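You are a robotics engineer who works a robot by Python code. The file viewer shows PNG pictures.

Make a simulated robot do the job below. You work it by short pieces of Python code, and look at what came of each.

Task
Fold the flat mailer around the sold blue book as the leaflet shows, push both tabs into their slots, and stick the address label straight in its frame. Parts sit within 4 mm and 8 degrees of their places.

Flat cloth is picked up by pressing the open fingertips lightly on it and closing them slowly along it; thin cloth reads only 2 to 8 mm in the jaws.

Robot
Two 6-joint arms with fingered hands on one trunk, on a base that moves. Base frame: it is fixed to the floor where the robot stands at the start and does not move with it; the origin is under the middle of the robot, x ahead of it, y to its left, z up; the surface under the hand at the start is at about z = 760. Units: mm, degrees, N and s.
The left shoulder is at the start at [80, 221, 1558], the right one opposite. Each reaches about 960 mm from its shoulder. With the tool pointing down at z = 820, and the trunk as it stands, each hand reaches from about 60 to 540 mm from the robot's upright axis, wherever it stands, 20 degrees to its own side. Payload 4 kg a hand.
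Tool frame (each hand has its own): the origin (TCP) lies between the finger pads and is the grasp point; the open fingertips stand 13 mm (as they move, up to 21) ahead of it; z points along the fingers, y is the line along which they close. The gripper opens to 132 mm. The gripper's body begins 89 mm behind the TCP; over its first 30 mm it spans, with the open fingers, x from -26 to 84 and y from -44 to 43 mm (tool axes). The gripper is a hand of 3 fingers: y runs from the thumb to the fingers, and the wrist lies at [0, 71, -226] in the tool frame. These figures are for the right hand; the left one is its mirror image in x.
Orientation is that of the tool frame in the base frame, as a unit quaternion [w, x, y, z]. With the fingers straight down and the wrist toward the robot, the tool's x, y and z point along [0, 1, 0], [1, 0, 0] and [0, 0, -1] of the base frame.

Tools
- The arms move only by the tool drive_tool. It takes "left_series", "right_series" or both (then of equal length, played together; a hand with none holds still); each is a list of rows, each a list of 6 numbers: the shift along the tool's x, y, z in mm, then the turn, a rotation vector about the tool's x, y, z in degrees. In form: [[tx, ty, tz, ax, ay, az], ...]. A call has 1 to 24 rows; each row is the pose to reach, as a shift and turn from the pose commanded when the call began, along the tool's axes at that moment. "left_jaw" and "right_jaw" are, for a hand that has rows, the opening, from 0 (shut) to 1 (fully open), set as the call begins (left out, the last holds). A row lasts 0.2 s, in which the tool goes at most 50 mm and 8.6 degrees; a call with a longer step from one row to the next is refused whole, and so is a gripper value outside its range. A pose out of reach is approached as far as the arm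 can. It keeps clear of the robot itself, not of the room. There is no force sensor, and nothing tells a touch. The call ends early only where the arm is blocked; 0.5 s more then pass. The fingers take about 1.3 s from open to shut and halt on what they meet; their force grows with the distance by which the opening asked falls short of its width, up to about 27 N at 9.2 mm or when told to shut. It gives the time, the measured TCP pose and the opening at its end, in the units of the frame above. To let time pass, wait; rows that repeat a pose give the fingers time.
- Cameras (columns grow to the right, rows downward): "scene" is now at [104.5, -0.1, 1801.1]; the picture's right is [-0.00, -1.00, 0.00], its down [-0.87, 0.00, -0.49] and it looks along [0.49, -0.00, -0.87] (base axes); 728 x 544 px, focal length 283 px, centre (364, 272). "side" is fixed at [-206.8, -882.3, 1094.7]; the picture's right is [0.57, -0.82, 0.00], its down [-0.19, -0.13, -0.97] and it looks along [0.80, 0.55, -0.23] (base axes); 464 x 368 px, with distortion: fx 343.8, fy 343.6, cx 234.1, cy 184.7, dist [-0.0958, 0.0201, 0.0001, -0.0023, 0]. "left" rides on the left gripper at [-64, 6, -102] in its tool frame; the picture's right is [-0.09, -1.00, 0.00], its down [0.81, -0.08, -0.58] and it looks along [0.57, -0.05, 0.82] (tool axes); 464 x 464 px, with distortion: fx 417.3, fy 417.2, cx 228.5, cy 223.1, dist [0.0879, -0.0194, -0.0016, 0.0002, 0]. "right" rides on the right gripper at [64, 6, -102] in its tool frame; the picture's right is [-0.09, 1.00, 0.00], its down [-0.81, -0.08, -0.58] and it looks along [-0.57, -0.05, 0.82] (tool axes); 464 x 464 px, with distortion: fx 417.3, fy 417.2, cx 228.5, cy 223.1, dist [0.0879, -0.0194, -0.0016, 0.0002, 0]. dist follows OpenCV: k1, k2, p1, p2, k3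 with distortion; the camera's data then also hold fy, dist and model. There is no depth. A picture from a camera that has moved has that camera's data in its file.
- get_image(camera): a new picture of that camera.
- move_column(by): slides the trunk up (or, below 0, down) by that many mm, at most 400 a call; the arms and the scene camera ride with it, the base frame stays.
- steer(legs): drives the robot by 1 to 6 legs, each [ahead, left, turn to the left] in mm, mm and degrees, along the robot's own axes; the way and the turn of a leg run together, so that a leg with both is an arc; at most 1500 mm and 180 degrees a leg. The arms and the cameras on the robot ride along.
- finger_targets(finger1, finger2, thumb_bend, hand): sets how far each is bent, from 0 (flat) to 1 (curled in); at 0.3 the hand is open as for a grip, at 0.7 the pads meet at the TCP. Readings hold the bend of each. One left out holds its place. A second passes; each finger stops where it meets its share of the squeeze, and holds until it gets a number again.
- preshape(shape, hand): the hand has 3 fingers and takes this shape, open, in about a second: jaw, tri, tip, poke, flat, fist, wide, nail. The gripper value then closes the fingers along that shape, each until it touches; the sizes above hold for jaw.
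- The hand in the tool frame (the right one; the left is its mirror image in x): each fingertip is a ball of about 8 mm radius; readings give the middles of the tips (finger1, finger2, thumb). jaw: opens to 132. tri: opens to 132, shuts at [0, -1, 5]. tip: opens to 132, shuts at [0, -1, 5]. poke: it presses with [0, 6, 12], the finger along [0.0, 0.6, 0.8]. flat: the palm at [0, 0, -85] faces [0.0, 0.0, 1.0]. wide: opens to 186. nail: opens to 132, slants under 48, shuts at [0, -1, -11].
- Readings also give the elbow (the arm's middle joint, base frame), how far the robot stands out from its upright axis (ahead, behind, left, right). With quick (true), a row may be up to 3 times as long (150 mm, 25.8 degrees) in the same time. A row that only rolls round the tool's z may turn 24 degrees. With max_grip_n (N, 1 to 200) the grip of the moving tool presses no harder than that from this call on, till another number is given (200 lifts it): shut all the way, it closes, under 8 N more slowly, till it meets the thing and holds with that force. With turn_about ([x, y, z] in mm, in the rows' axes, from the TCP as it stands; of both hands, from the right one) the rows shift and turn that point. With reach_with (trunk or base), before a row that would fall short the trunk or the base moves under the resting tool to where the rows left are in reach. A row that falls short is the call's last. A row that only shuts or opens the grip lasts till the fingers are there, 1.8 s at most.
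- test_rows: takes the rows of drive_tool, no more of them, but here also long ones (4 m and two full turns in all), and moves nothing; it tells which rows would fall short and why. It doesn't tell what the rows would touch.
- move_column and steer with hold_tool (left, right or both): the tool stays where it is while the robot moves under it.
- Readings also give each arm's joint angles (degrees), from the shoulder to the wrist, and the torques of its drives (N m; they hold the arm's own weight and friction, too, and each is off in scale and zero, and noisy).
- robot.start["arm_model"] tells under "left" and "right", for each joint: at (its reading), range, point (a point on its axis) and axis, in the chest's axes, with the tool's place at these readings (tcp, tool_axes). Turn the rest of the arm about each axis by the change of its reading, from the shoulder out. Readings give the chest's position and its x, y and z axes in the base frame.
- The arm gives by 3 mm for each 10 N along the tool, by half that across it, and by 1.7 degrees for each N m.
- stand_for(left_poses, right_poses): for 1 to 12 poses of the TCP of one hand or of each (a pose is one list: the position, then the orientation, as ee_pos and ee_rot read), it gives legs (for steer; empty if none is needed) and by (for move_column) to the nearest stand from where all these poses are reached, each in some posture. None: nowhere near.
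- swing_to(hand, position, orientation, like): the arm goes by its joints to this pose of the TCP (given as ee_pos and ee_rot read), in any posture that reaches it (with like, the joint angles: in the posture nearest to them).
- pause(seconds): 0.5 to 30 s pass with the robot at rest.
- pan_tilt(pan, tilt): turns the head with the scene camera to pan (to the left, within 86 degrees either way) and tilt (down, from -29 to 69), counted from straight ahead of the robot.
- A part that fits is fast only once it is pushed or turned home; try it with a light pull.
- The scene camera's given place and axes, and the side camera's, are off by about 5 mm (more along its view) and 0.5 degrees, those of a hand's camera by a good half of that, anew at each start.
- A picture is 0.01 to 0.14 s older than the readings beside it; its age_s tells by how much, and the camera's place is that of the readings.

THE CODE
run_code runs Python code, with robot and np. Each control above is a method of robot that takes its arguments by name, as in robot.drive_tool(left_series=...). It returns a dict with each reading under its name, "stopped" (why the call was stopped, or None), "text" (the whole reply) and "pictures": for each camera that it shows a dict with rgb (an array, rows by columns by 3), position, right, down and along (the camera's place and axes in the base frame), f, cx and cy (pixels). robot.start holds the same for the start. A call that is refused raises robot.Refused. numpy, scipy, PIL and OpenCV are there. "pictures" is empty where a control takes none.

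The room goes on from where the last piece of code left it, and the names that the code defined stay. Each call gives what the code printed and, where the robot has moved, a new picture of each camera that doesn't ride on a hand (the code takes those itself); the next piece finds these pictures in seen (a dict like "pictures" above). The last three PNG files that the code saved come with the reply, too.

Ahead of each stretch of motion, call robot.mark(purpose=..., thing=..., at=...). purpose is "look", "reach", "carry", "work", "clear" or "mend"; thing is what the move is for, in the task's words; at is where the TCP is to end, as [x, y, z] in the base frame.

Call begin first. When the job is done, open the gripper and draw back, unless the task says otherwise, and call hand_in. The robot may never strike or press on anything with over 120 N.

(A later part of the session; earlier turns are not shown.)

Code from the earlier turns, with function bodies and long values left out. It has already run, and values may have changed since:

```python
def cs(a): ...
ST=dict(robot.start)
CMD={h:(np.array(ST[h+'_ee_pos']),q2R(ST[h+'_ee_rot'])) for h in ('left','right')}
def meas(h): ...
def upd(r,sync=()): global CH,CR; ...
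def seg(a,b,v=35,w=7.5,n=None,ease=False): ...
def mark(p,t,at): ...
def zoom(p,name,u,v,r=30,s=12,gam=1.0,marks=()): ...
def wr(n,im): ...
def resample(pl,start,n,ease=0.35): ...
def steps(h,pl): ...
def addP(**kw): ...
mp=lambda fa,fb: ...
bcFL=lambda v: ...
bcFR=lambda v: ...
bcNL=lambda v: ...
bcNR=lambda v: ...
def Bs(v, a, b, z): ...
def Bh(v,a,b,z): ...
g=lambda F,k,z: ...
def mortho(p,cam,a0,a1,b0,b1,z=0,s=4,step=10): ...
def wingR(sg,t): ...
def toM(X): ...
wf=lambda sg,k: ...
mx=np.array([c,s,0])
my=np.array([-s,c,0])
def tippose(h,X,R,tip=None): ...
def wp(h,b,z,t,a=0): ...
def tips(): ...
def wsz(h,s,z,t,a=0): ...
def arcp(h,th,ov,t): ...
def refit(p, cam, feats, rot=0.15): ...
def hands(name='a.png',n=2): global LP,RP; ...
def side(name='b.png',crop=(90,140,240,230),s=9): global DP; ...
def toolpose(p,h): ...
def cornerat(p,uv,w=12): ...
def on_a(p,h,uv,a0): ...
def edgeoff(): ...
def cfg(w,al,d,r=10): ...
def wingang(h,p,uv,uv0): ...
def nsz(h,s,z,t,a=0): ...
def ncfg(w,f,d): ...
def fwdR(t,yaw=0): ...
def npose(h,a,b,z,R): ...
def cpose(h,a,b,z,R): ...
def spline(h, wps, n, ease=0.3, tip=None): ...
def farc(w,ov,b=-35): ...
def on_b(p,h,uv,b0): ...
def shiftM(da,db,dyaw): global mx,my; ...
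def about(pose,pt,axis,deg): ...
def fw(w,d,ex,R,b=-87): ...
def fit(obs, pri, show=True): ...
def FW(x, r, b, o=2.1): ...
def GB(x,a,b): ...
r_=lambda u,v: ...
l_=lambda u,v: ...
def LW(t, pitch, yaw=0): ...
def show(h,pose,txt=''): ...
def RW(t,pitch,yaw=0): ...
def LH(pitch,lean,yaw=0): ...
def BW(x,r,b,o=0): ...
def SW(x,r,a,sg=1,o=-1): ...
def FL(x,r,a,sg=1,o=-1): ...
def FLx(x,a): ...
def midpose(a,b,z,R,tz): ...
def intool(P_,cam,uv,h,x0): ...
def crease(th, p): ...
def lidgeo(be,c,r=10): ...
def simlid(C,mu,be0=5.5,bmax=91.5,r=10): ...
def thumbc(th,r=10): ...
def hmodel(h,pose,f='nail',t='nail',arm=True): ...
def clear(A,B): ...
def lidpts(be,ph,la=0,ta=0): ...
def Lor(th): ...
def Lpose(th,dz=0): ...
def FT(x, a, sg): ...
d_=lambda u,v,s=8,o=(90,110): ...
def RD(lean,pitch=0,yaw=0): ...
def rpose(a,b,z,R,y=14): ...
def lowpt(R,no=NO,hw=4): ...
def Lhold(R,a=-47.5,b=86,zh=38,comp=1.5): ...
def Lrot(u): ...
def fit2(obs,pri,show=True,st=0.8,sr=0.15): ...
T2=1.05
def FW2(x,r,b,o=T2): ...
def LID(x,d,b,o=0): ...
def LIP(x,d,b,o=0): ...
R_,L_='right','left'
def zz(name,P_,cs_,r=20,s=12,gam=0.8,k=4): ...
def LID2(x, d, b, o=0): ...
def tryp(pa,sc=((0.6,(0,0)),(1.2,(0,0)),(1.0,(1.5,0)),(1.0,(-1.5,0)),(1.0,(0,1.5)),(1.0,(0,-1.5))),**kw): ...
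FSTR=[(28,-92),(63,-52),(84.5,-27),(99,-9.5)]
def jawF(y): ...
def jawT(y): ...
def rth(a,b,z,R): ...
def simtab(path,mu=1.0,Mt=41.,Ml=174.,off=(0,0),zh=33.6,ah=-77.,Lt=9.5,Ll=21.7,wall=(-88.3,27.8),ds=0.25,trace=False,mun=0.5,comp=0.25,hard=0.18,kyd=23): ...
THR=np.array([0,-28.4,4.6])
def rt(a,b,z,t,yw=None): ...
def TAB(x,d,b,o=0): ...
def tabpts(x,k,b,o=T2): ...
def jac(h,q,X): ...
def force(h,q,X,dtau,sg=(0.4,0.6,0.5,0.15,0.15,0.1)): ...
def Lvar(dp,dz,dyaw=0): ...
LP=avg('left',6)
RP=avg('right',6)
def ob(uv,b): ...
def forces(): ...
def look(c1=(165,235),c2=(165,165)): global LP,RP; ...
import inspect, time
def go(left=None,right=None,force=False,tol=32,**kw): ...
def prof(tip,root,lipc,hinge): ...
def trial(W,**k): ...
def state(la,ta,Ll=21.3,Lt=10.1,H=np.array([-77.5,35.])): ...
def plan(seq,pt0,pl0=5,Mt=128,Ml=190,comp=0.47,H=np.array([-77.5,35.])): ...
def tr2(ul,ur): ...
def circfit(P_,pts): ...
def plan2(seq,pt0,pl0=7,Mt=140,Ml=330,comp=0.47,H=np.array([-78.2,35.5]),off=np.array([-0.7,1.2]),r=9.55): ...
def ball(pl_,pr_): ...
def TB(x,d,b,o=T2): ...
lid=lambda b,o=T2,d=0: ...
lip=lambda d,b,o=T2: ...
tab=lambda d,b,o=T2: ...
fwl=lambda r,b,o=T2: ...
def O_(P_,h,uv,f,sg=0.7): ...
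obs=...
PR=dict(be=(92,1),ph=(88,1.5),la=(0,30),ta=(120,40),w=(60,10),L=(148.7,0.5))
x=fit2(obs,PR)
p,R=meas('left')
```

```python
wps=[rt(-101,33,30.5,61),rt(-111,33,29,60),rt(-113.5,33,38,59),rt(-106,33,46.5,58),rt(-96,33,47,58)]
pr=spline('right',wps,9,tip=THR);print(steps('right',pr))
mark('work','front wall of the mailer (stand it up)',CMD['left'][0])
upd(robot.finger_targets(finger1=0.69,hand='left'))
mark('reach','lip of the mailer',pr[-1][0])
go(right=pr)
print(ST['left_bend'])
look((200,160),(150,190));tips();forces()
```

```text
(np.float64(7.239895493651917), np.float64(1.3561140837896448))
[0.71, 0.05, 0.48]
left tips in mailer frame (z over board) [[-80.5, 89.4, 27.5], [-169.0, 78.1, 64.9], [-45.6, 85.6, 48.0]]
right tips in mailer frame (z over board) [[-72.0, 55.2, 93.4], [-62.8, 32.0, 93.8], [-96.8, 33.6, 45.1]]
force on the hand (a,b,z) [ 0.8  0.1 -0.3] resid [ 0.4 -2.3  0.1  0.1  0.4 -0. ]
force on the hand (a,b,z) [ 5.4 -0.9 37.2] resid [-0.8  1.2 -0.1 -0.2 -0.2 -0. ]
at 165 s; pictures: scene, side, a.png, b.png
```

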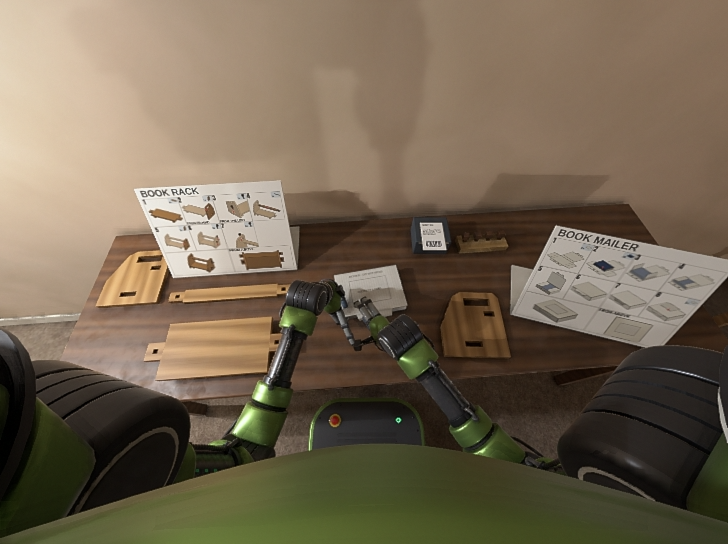

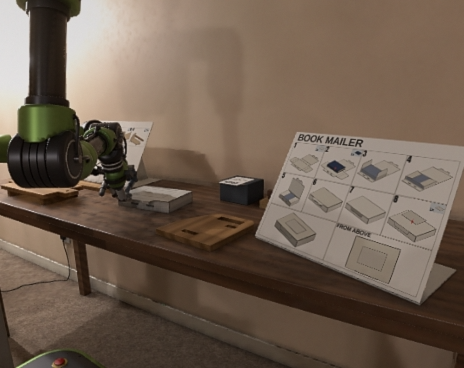

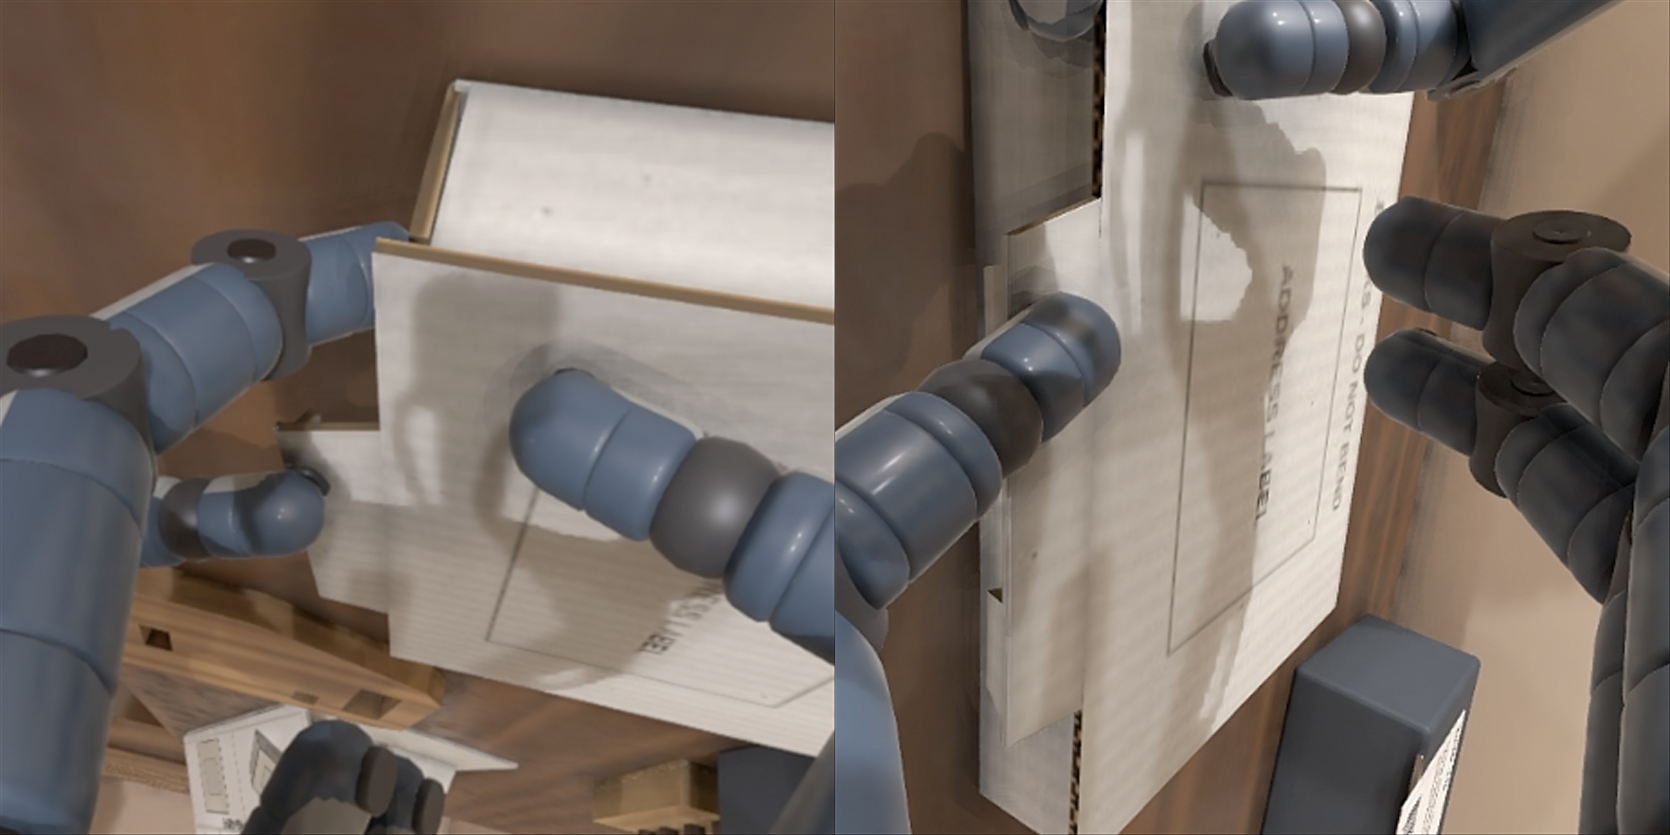

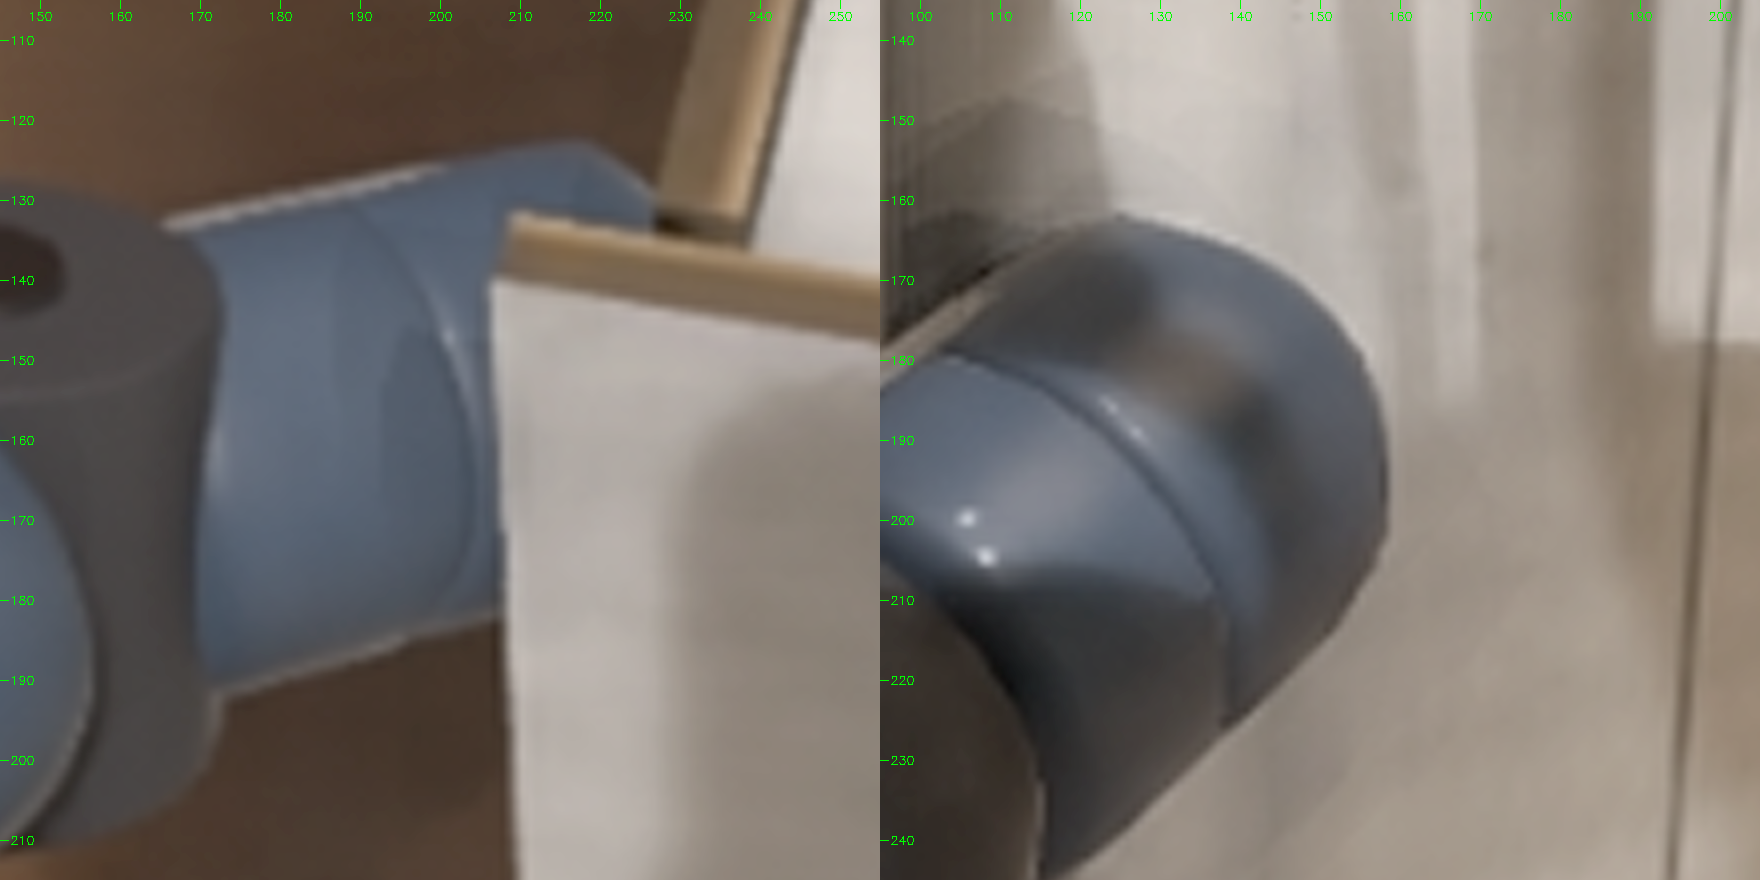

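```python
zz('a.png',LP,[(207,138),(232,130),(253,48),(211,237),(163,234),(177,328),(215,340),(216,364)],r=14,s=16,gam=0.7)
zz('b.png',RP,[(88,148),(88,228),(90,332),(90,395),(98,130),(146,110),(97,410),(138,396)],r=14,s=16,gam=0.7)
```

```text
at 165 s; pictures: a.png, b.png
```

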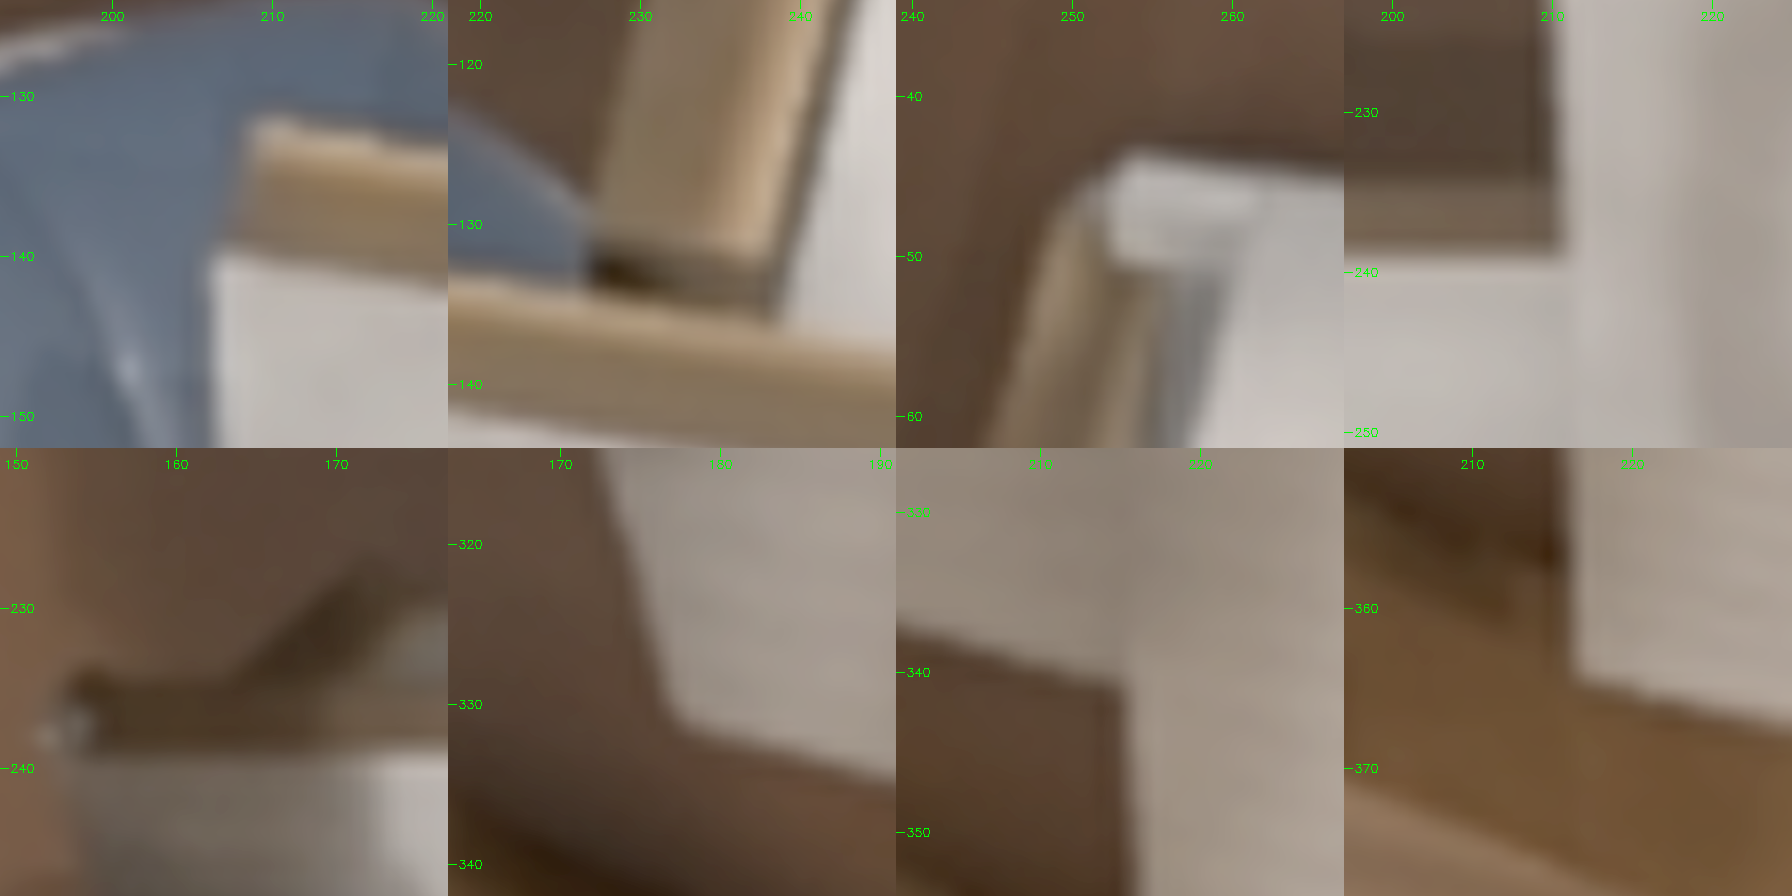

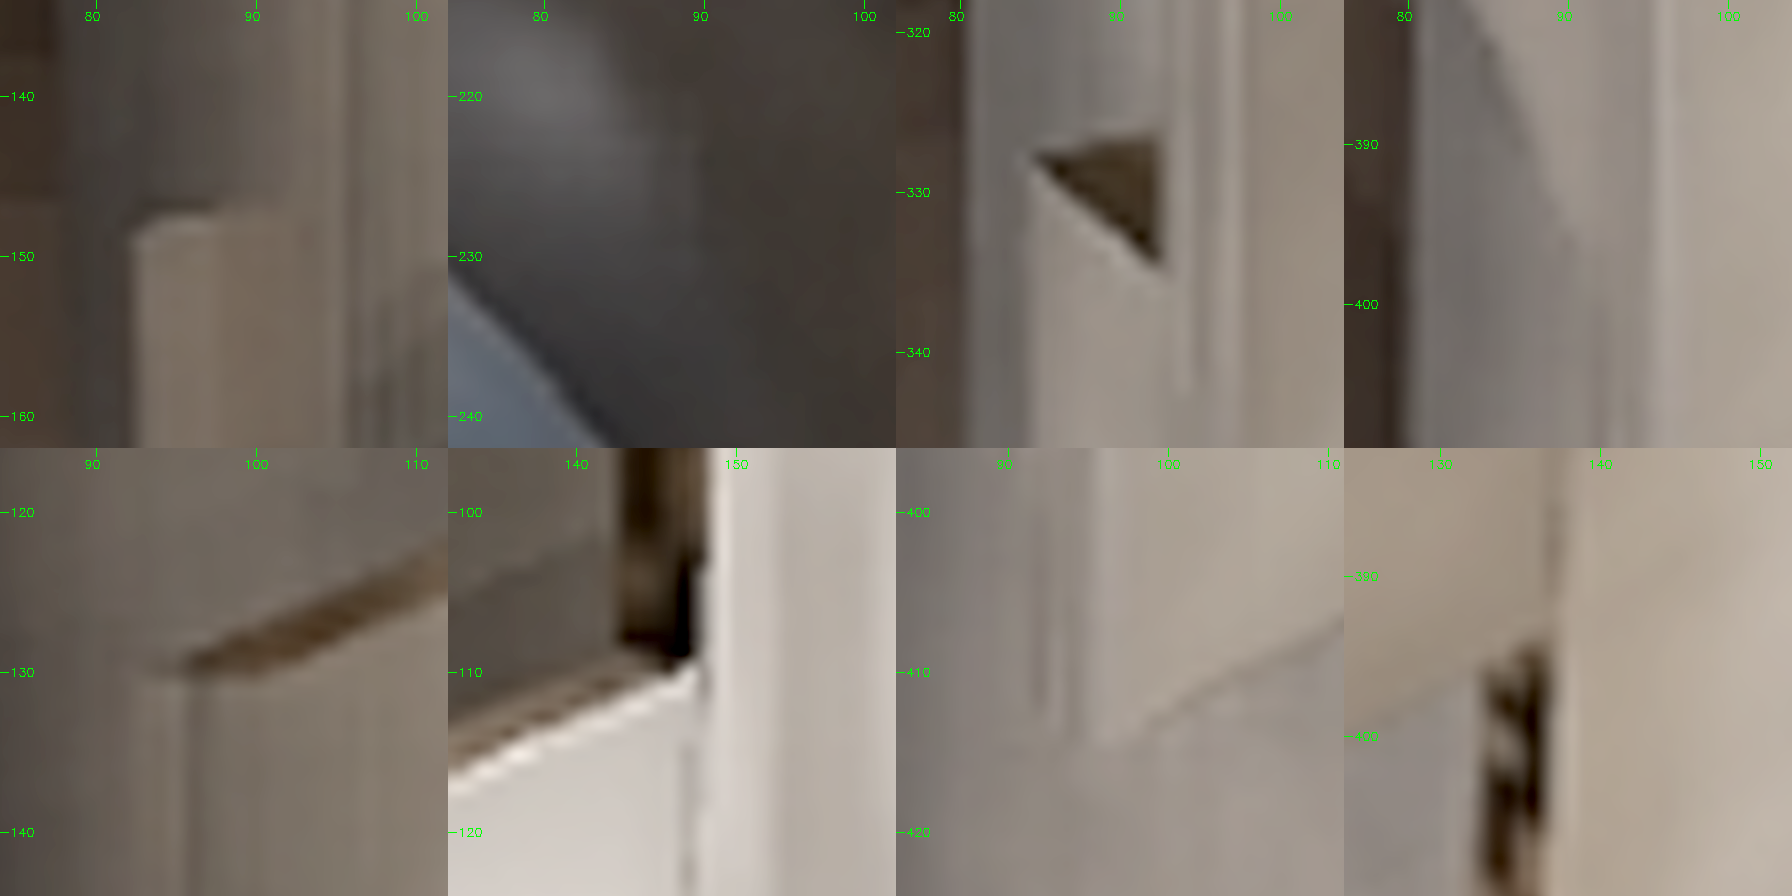

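```python
obs=[O_(LP,L_,(206.2,139.7),lid(105.5)),O_(LP,L_,(208.7,131.3),lid(105.5,-T2)),O_(LP,L_,(226.5,131),fwl(33.6,104.4)),O_(LP,L_,(237.7,132.3),fwl(33.6,104.4,-T2)),O_(LP,L_,(249,47),fwl(1.5,104.4),1.5),
O_(LP,L_,(211,239),lip(0,56.2)),O_(LP,L_,(154.5,239.3),lip(20.8,50.5)),O_(LP,L_,(178,331.3),lip(20.8,-50.5)),O_(LP,L_,(215.3,340.7),lip(0,-56.2)),O_(LP,L_,(216.3,364.3),lid(-105.5)),O_(LP,L_,(171.7,227),tab(10.1,43.1),1.0),
O_(RP,R_,(82.3,148.3),tab(10.1,43.1)),O_(RP,R_,(84.3,327.8),tab(10.1,-20.7)),O_(RP,R_,(92.5,334.7),tab(1.3,-18.7)),
O_(RP,R_,(100.3,130.3),lip(20.8,50.5)),O_(RP,R_,(147.5,109.3),lip(0,56.2)),O_(RP,R_,(97.5,414),lip(20.8,-50.5),1.2),O_(RP,R_,(137,393.5),lip(0,-56.2))]
PR=dict(be=(92,1),ph=(88,1.5),la=(0,30),ta=(95,40),w=(90,10),L=(148.7,0.5))
x=fit2(obs,PR)
print('lip hinge',LID(x,x['L'],0))
for la in np.arange(60,100,4):
    y=dict(x,la=la);print(la,'tip lower',np.round(TB(y,10.1,0,T2),1)[[0,2]],'upper',np.round(TB(y,10.1,0,-T2),1)[[0,2]],'hinge',np.round(LIP(y,20.8,0),1)[[0,2]])
print('slot',np.round(FW2(x,12.4,0),1),np.round(FW2(x,17.6,0),1))
```

```text
da=0.1(0.8) db=0.3(0.7) dy=0.3(0.1) dz=-0.1(0.3) be=91.9(0.7) ph=88.2(0.7) la=-2.2(0.6) ta=114.0(1.2) w=91.1(0.8) L=148.6(0.4) 
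 res [3.2, 0.4, 2.1, 2.0, 2.5, 1.9, 0.4, 0.8, 0.3, 0.5, 0.4, 0.5, 0.7, 0.2, 1.0, 0.8, 0.4, 0.6] 
 cam [0.2, 0.5, 0.5, 0.2, -0.1, 0.0, -0.2, -0.5, 0.4, 0.1, 0.0, -0.0]
lip hinge (np.float64(-77.33425734192753), 0, np.float64(35.91380280741897))
60 tip lower [-77.8  15.8] upper [-77.6  17.9] hinge [-87.7  17.9]
64 tip lower [-76.4  15.8] upper [-76.3  17.9] hinge [-86.4  17.2]
68 tip lower [-75.   15.9] upper [-75.1  18. ] hinge [-85.1  16.6]
72 tip lower [-73.6  16.2] upper [-73.8  18.2] hinge [-83.8  16.1]
76 tip lower [-72.2  16.5] upper [-72.6  18.5] hinge [-82.4  15.7]
80 tip lower [-70.9  16.9] upper [-71.4  18.9] hinge [-80.9  15.4]
84 tip lower [-69.6  17.4] upper [-70.2  19.4] hinge [-79.5  15.2]
88 tip lower [-68.3  17.9] upper [-69.1  19.9] hinge [-78.1  15.1]
92 tip lower [-67.1  18.6] upper [-68.   20.5] hinge [-76.6  15.1]
96 tip lower [-65.9  19.4] upper [-66.9  21.2] hinge [-75.2  15.2]
slot [-73.3   0.   11.4] [-73.2   0.   16.6]
at 165 s; pictures: none, as the robot has not moved
```

```python
shiftM(x['da'],x['db'],x['dy'])
HH=np.array([-77.4,35.7])
def lipcmd(la,s,F,R_=None):
    R_=np.interp(la,[0,15,50,70],[9.5,10.3,10.3,7.5]) if R_ is None else R_
    c,s_=cs(la);return HH+s*np.array([-c,-s_])+(1.05+R_-0.52*F)*np.array([-s_,c])
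LA=[3,14,25,36,47,58,68,77]
P2=[lipcmd(la,s,F) for la,s,F in zip(LA,(17.5,17.5,18,18,18.5,18.5,18.5,18.5),(2,6,9,9,9,8,8,8))];print(np.array(P2))
pr=[rt(a_,34.5,z_,58) for a_,z_ in P2];print(steps('right',pr))
pr=[pr[0]]+[p for A_,B_2 in zip(pr[:-1],pr[1:]) for p in seg(A_,B_2,n=1)]
pr=pr[:-1]+seg(pr[-2],pr[-1],n=2)
mark('work','lip of the mailer (tabs into their slots)',pr[-1][0])
go(right=pr)
look((200,225),(150,160));tips();forces()
```

```text
[[-95.4  44.4]
 [-96.4  39.4]
 [-96.5  34.1]
 [-95.9  30.5]
 [-94.9  26.7]
 [-92.4  23.2]
 [-88.7  20.3]
 [-85.8  18.7]]
(np.float64(5.265087045098321), np.float64(0.33614510257610075))
left tips in mailer frame (z over board) [[-79.1, 89.5, 26.1], [-168.7, 79.0, 64.9], [-45.3, 85.7, 47.9]]
right tips in mailer frame (z over board) [[-62.7, 56.5, 62.3], [-53.4, 33.3, 62.8], [-88.9, 33.3, 11.0]]
force on the hand (a,b,z) [ 0.1 -0.1 -4.5] resid [-0.5 -2.8 -0.  -0.1  0.5  0.1]
force on the hand (a,b,z) [ 4.8 -1.  36.8] resid [-0.4  1.1 -0.2 -0.1 -0.2  0.1]
at 168 s; pictures: scene, side, a.png, b.png
```

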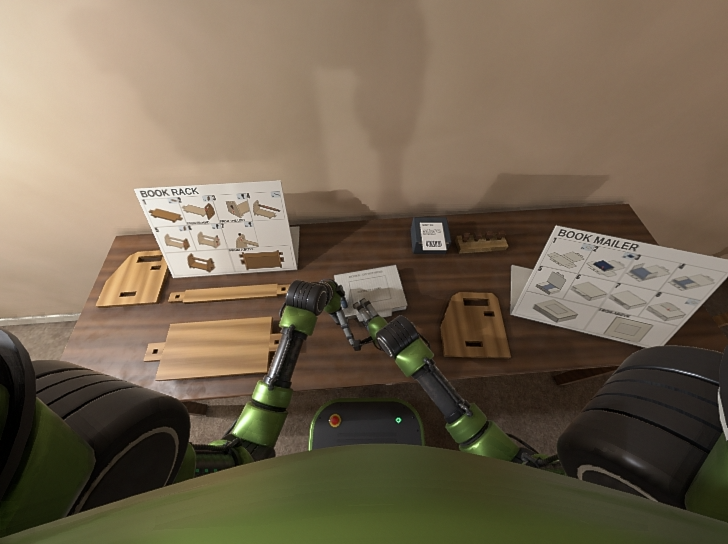

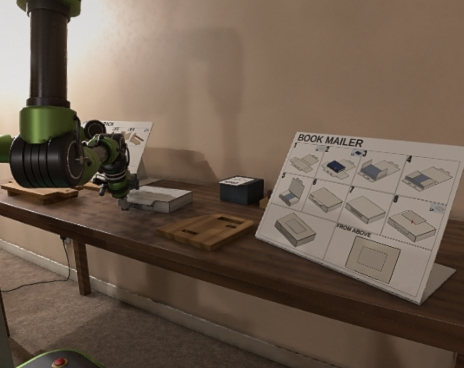

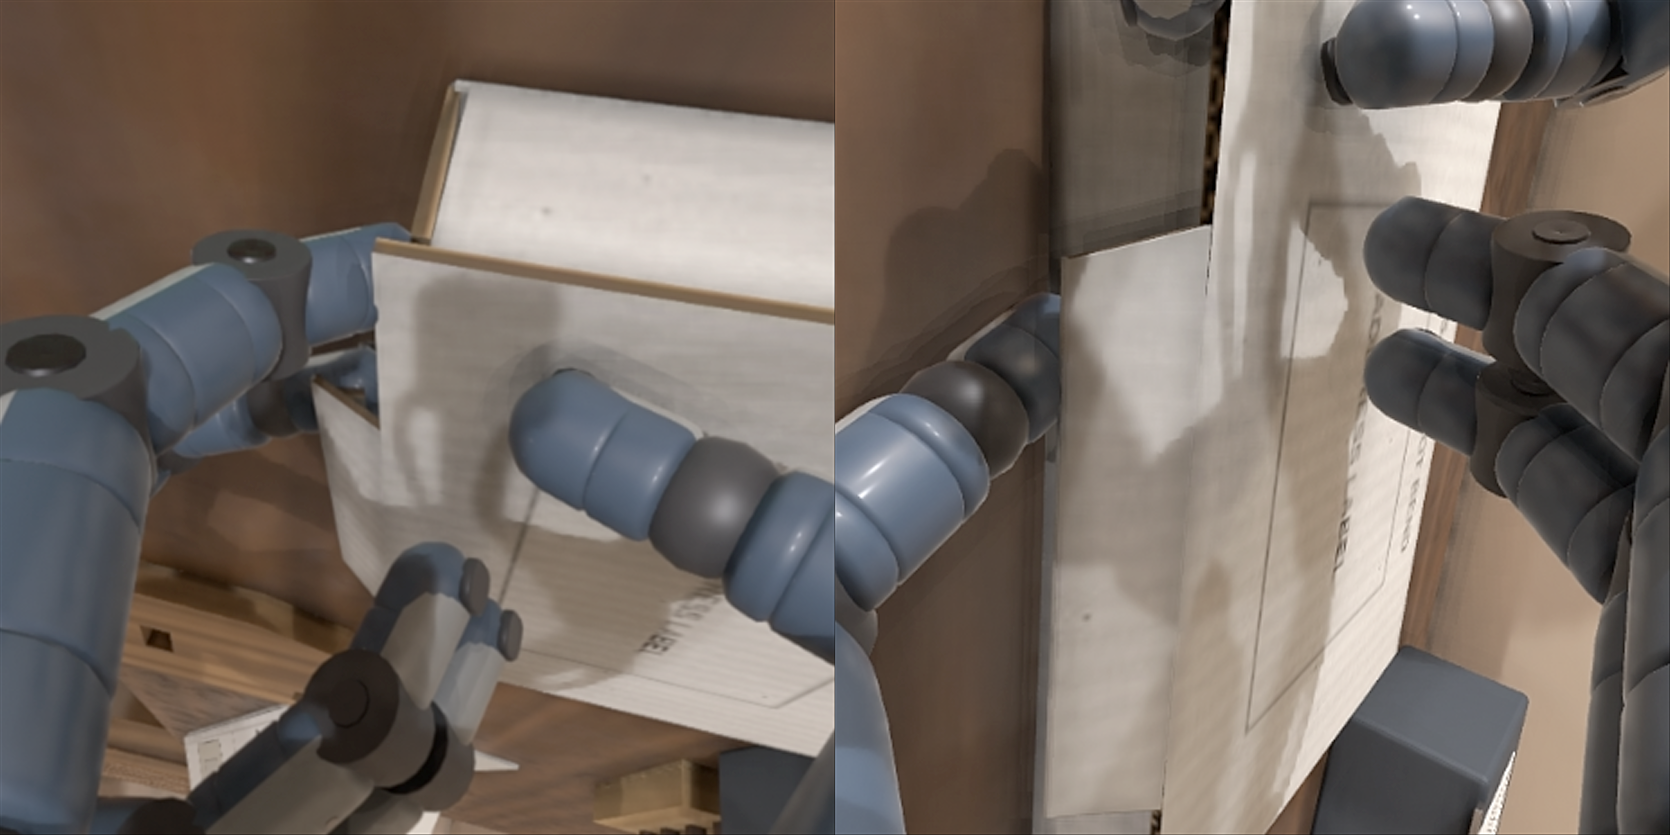

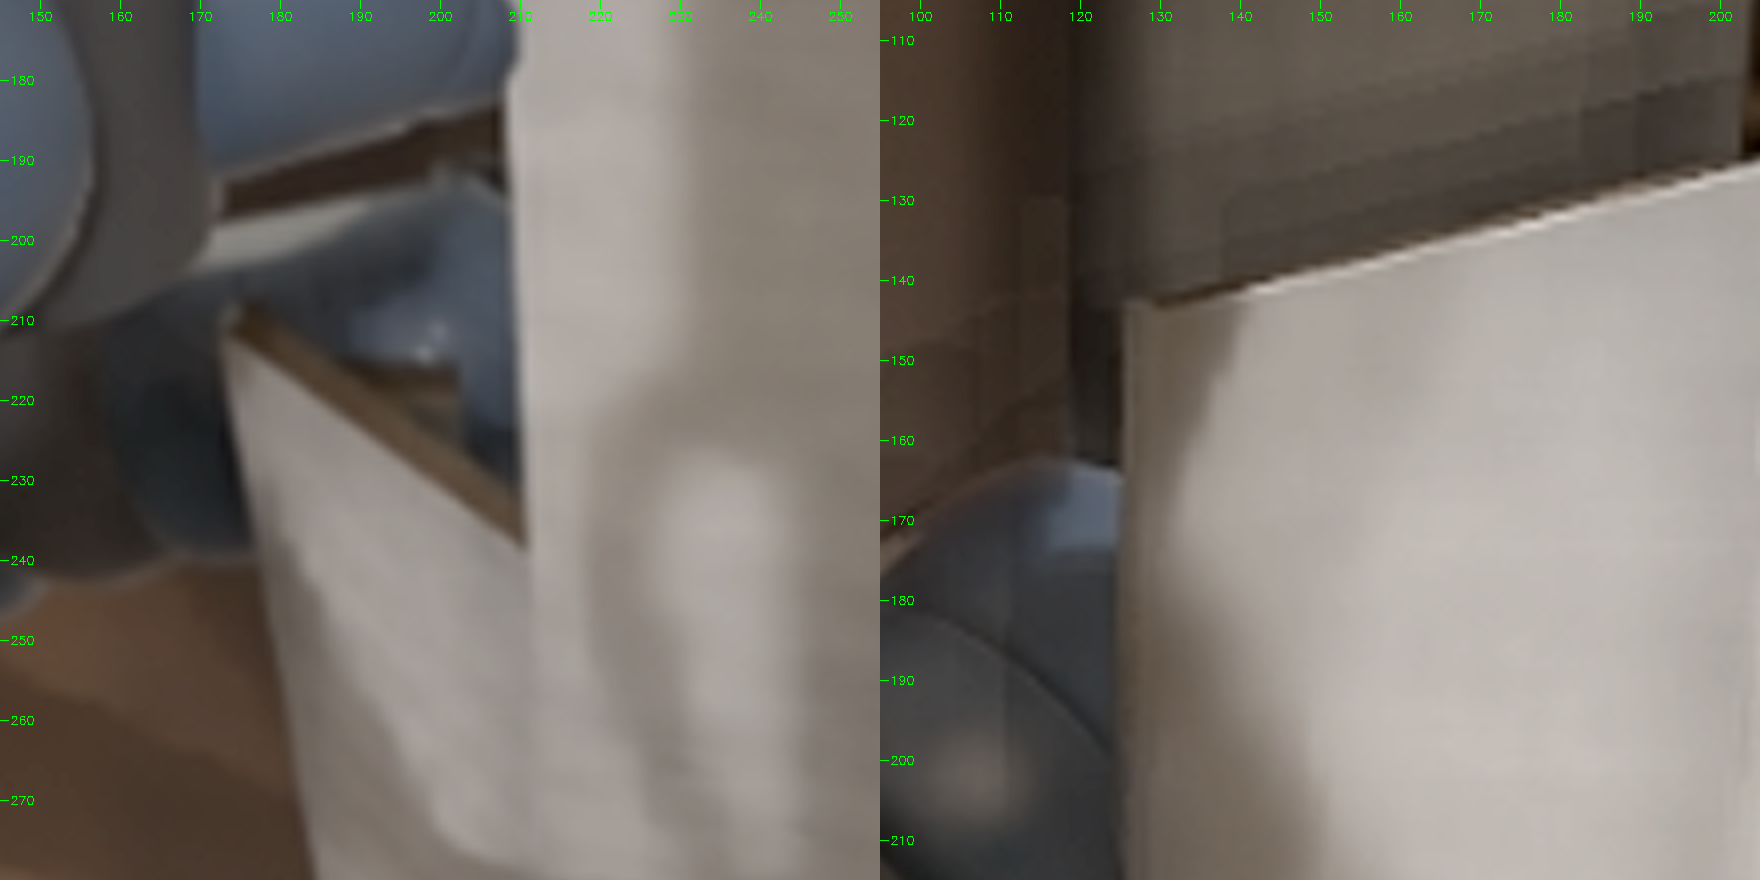

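```python
wr('b.png',np.hstack([zoom(LP,None,192,218,25,18,0.6),zoom(RP,None,150,430,30,15,0.6)]))
obs=[O_(LP,L_,(206.3,140),lid(105.5)),O_(LP,L_,(208.8,131.6),lid(105.5,-T2)),O_(LP,L_,(226.7,131.2),fwl(34.3,104.4)),O_(LP,L_,(237.9,132.5),fwl(34.3,104.4,-T2)),O_(LP,L_,(249,47),fwl(1.5,104.4),1.5),
O_(LP,L_,(211,239),lip(0,56.2)),O_(LP,L_,(174,212.3),lip(20.8,50.5)),O_(LP,L_,(202,215.3),tab(10.1,43.1),1.0),
O_(RP,R_,(130.5,143.5),lip(20.8,50.5)),O_(RP,R_,(208.3,125),lip(0,56.2),1),O_(RP,R_,(181,450),lip(0,-56.2),1.5)]
x=fit2(obs,dict(PR,la=(35,30),ta=(115,30)))
print(ob((199,212),34),toM(meas('right')[0]+meas('right')[1]@THR),toM(CMD['right'][0]+CMD['right'][1]@THR))
```

```text
da=0.7(0.8) db=0.7(0.7) dy=0.5(0.2) dz=-0.2(0.3) be=91.7(0.7) ph=88.1(0.7) la=35.0(1.0) ta=119.5(3.1) w=91.4(0.8) L=148.6(0.4) 
 res [3.3, 0.5, 2.0, 2.1, 1.5, 1.7, 1.0, 1.0, 0.5, 0.5, 0.9] 
 cam [0.2, 0.3, 0.7, 0.3, -0.0, 0.0, -0.2, -0.3, 0.7, 0.1, -0.0, -0.0]
[-89.6  10.8] [-86.3  34.5  15.4] [-85.5  34.5  18.5]
at 168 s; pictures: b.png
```

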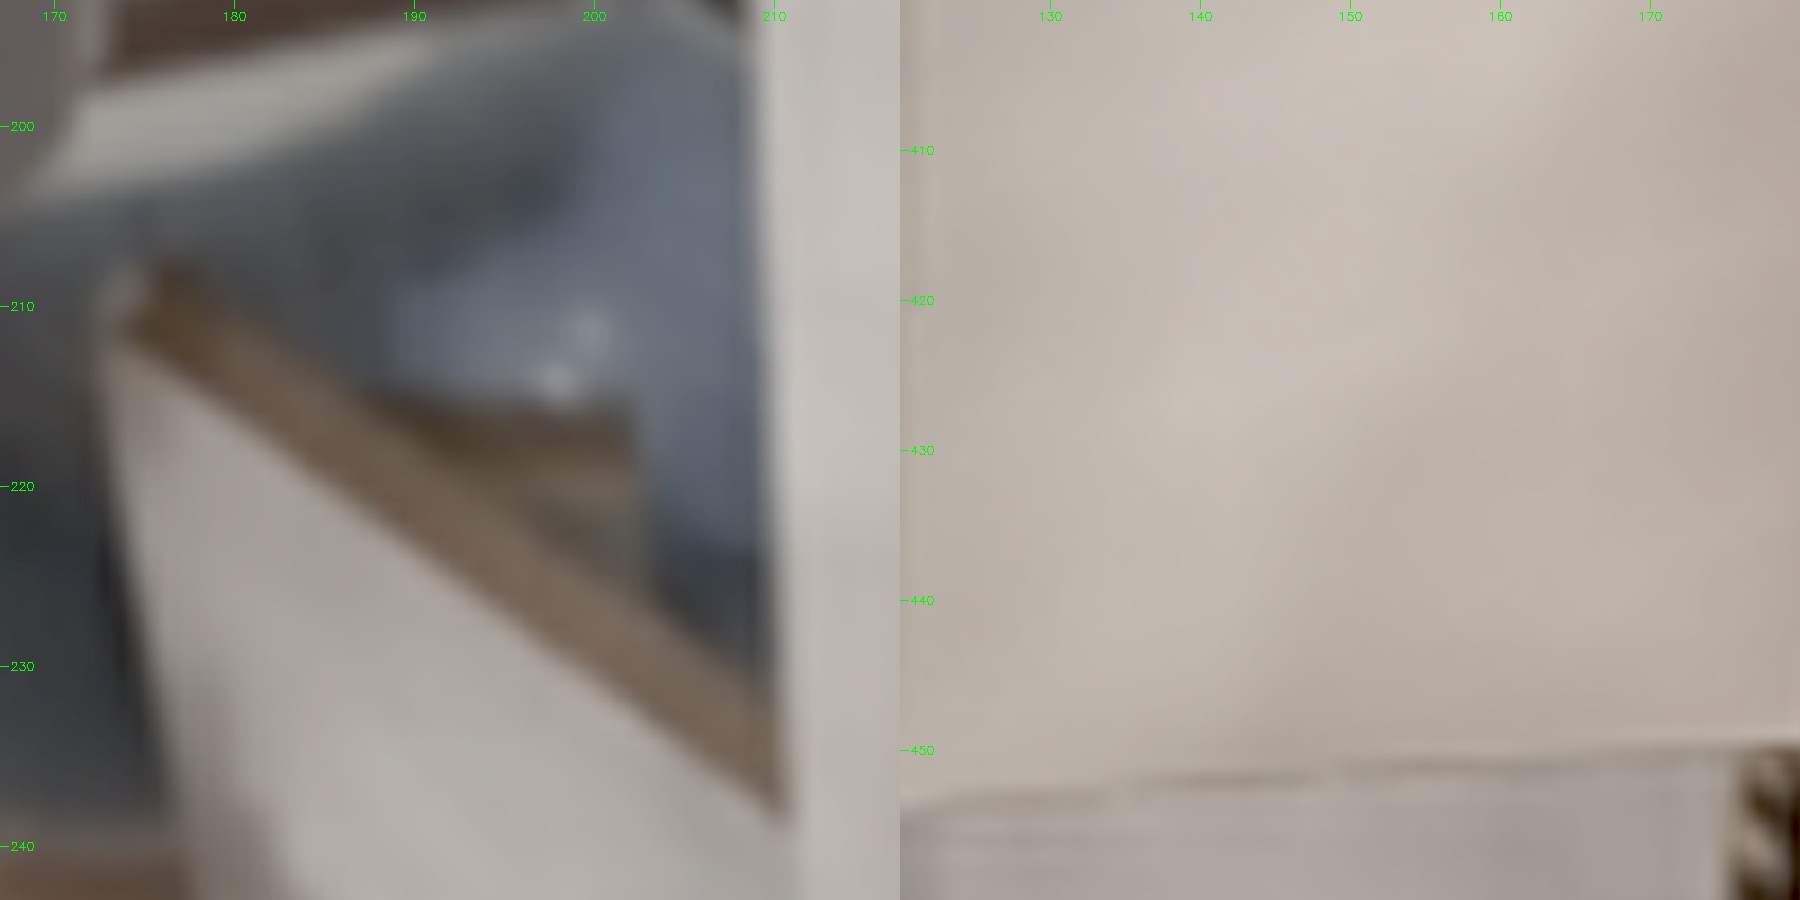

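```python
def lipc2(la,s,F,tilt=58):
    R_=np.interp(la,[0,15,50,70],[9.5,10.3,10.0,7.5]);c,s_=cs(la);n=np.array([s_,-c]);y=np.array(cs(tilt))
    return HH+s*np.array([-c,-s_])-(1.05+R_)*n+0.47*F*n+0.35*F*(n@y)*y
P2=[lipc2(la,s,F) for la,s,F in ((50,13.5,1),(60,13.5,6),(69,14,8),(74,14,8),(78,14,8))];print(np.array(P2))
pr=spline('right',[rt(-95,34.5,15,58),rt(-103,34.5,19,58),rt(-101,34.5,28,58),rt(P2[0][0]-1,34.5,P2[0][1],58)],7,tip=THR)
pr+=[rt(a_,34.5,z_,58) for a_,z_ in P2[1:]];print(steps('right',pr))
mark('mend','lip of the mailer (tabs into their slots)',pr[-1][0])
go(right=pr)
look((200,225),(150,160));tips();forces()
```

```text
[[-94.2  32.1]
 [-90.2  27.6]
 [-86.7  24.8]
 [-85.5  24.2]
 [-84.5  23.8]]
(np.float64(6.803711728343613), np.float64(8.252485612562929e-15))
left tips in mailer frame (z over board) [[-79.8, 90.5, 28.1], [-169.0, 78.9, 64.9], [-45.6, 85.7, 48.0]]
right tips in mailer frame (z over board) [[-64.6, 56.4, 66.0], [-55.3, 33.1, 66.4], [-90.2, 34.2, 15.8]]
force on the hand (a,b,z) [-8.5 -0.2 -9.8] resid [-0.  -1.9  0.   0.   0.3  0. ]
force on the hand (a,b,z) [ 5.2 -0.5 36.8] resid [-0.6  1.3 -0.2 -0.1 -0.2 -0.1]
at 171 s; pictures: scene, side, a.png, b.png
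```

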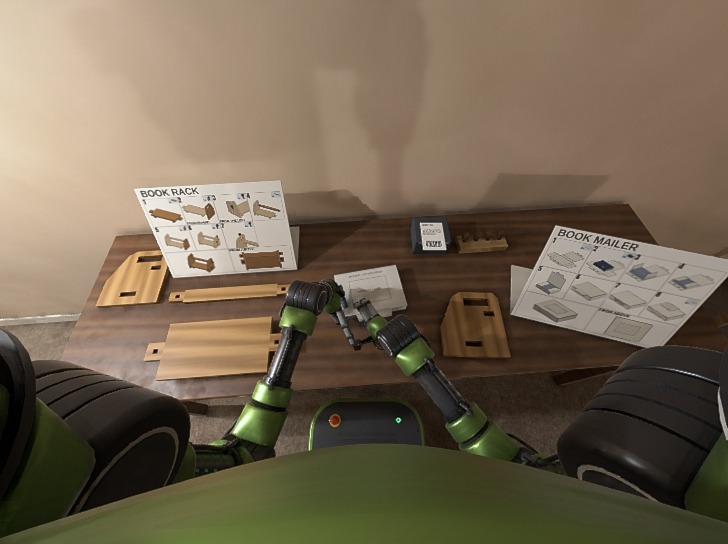

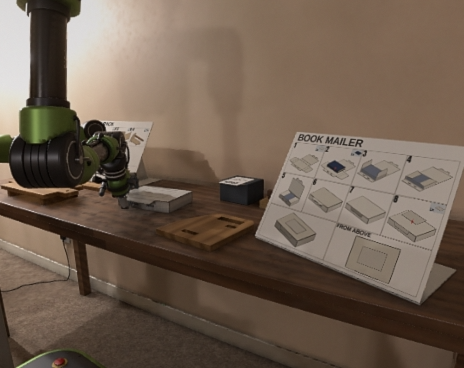

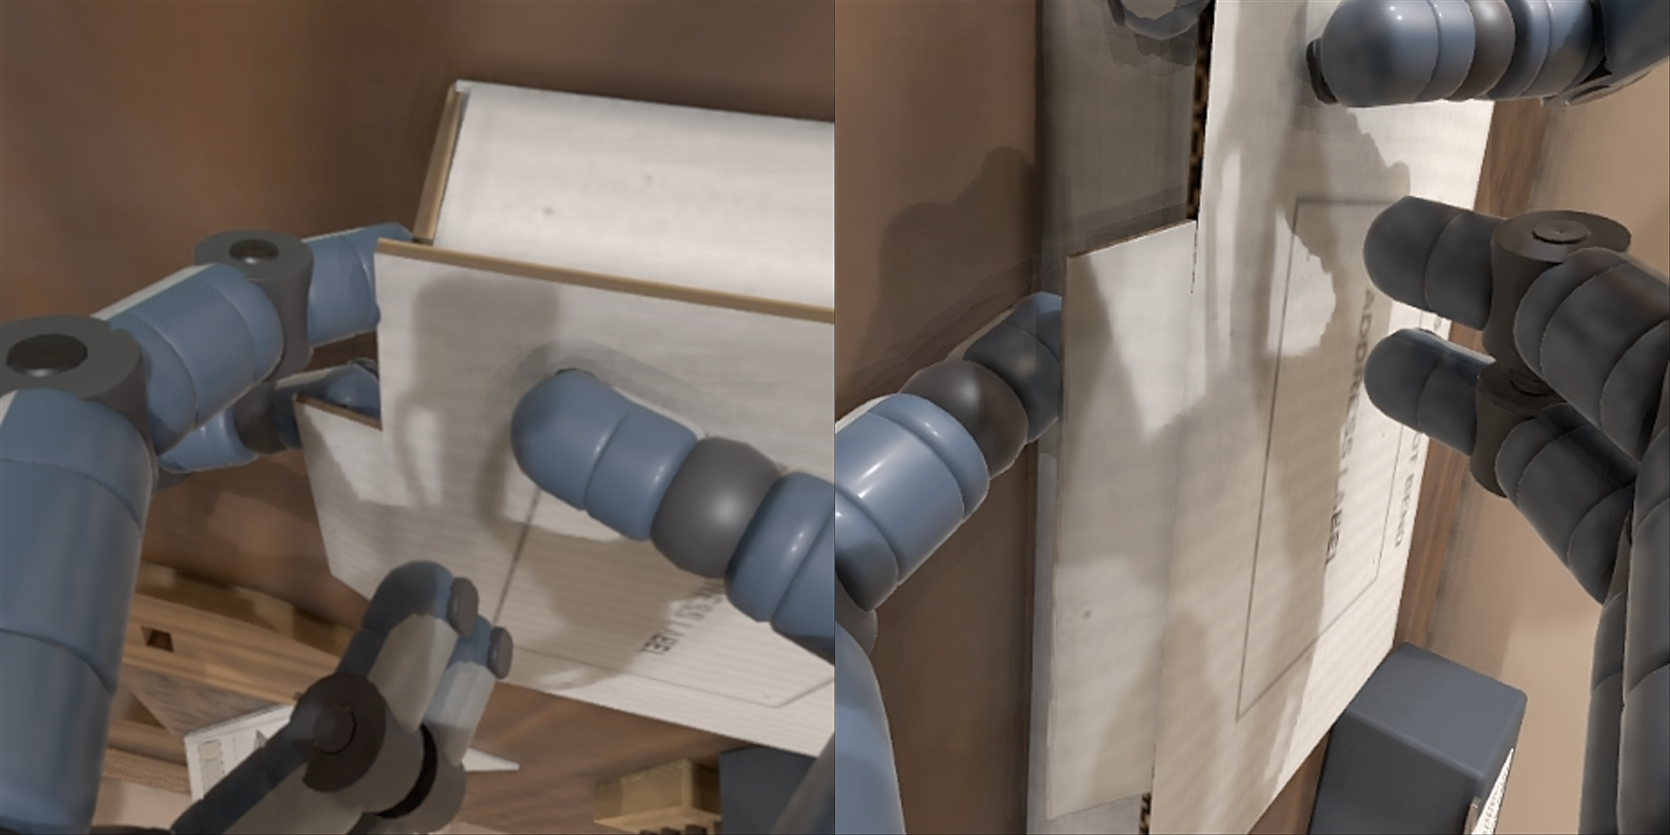

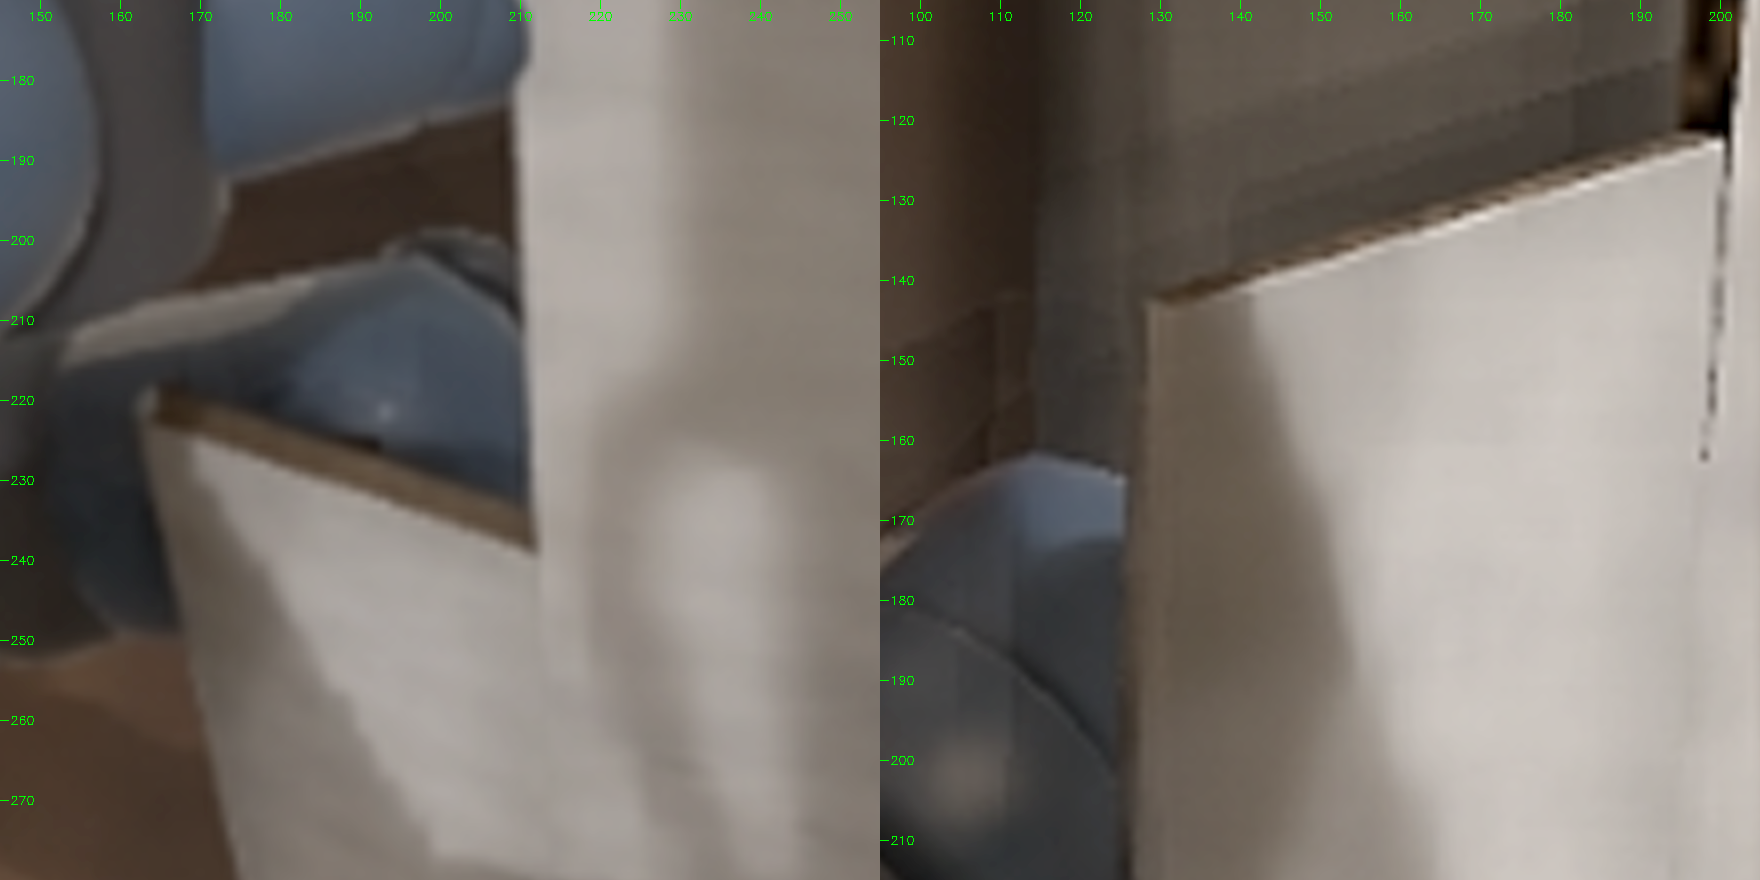

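```python
wr('b.png',np.hstack([zoom(LP,None,186,222,28,16,0.6),zoom(RP,None,145,440,28,16,0.6)]))
obs=[O_(LP,L_,(207.5,140.3),lid(105.5),1),O_(LP,L_,(250,47),fwl(1.5,104.4),1.5),
O_(LP,L_,(212.3,239.2),lip(0,56.2)),O_(LP,L_,(164.5,223.3),lip(20.8,50.5)),O_(LP,L_,(192.3,224.8),tab(10.1,43.1),1.0),
O_(RP,R_,(132.5,143.2),lip(20.8,50.5)),O_(RP,R_,(200.5,122),lip(0,56.2),1),O_(RP,R_,(176.5,440),lip(0,-56.2),1.5)]
x=fit2(obs,dict(PR,la=(25,30),ta=(125,30)))
print(ob((195,222),34),toM(meas('right')[0]+meas('right')[1]@THR),toM(CMD['right'][0]+CMD['right'][1]@THR))
```

```text
da=1.1(0.8) db=1.7(0.8) dy=0.7(0.3) dz=-0.1(0.3) be=92.0(0.7) ph=88.0(0.7) la=18.1(1.0) ta=135.3(3.1) w=86.8(9.8) L=148.7(0.4) 
 res [4.2, 1.3, 1.3, 0.5, 1.3, 0.2, 0.3, 0.6] 
 cam [0.2, 0.3, 0.4, 0.1, -0.0, 0.0, -0.2, -0.4, 0.6, 0.1, -0.0, -0.0]
[-90.3  16.1] [-88.6  34.4  19.3] [-84.2  34.5  23.6]
at 171 s; pictures: b.png
```

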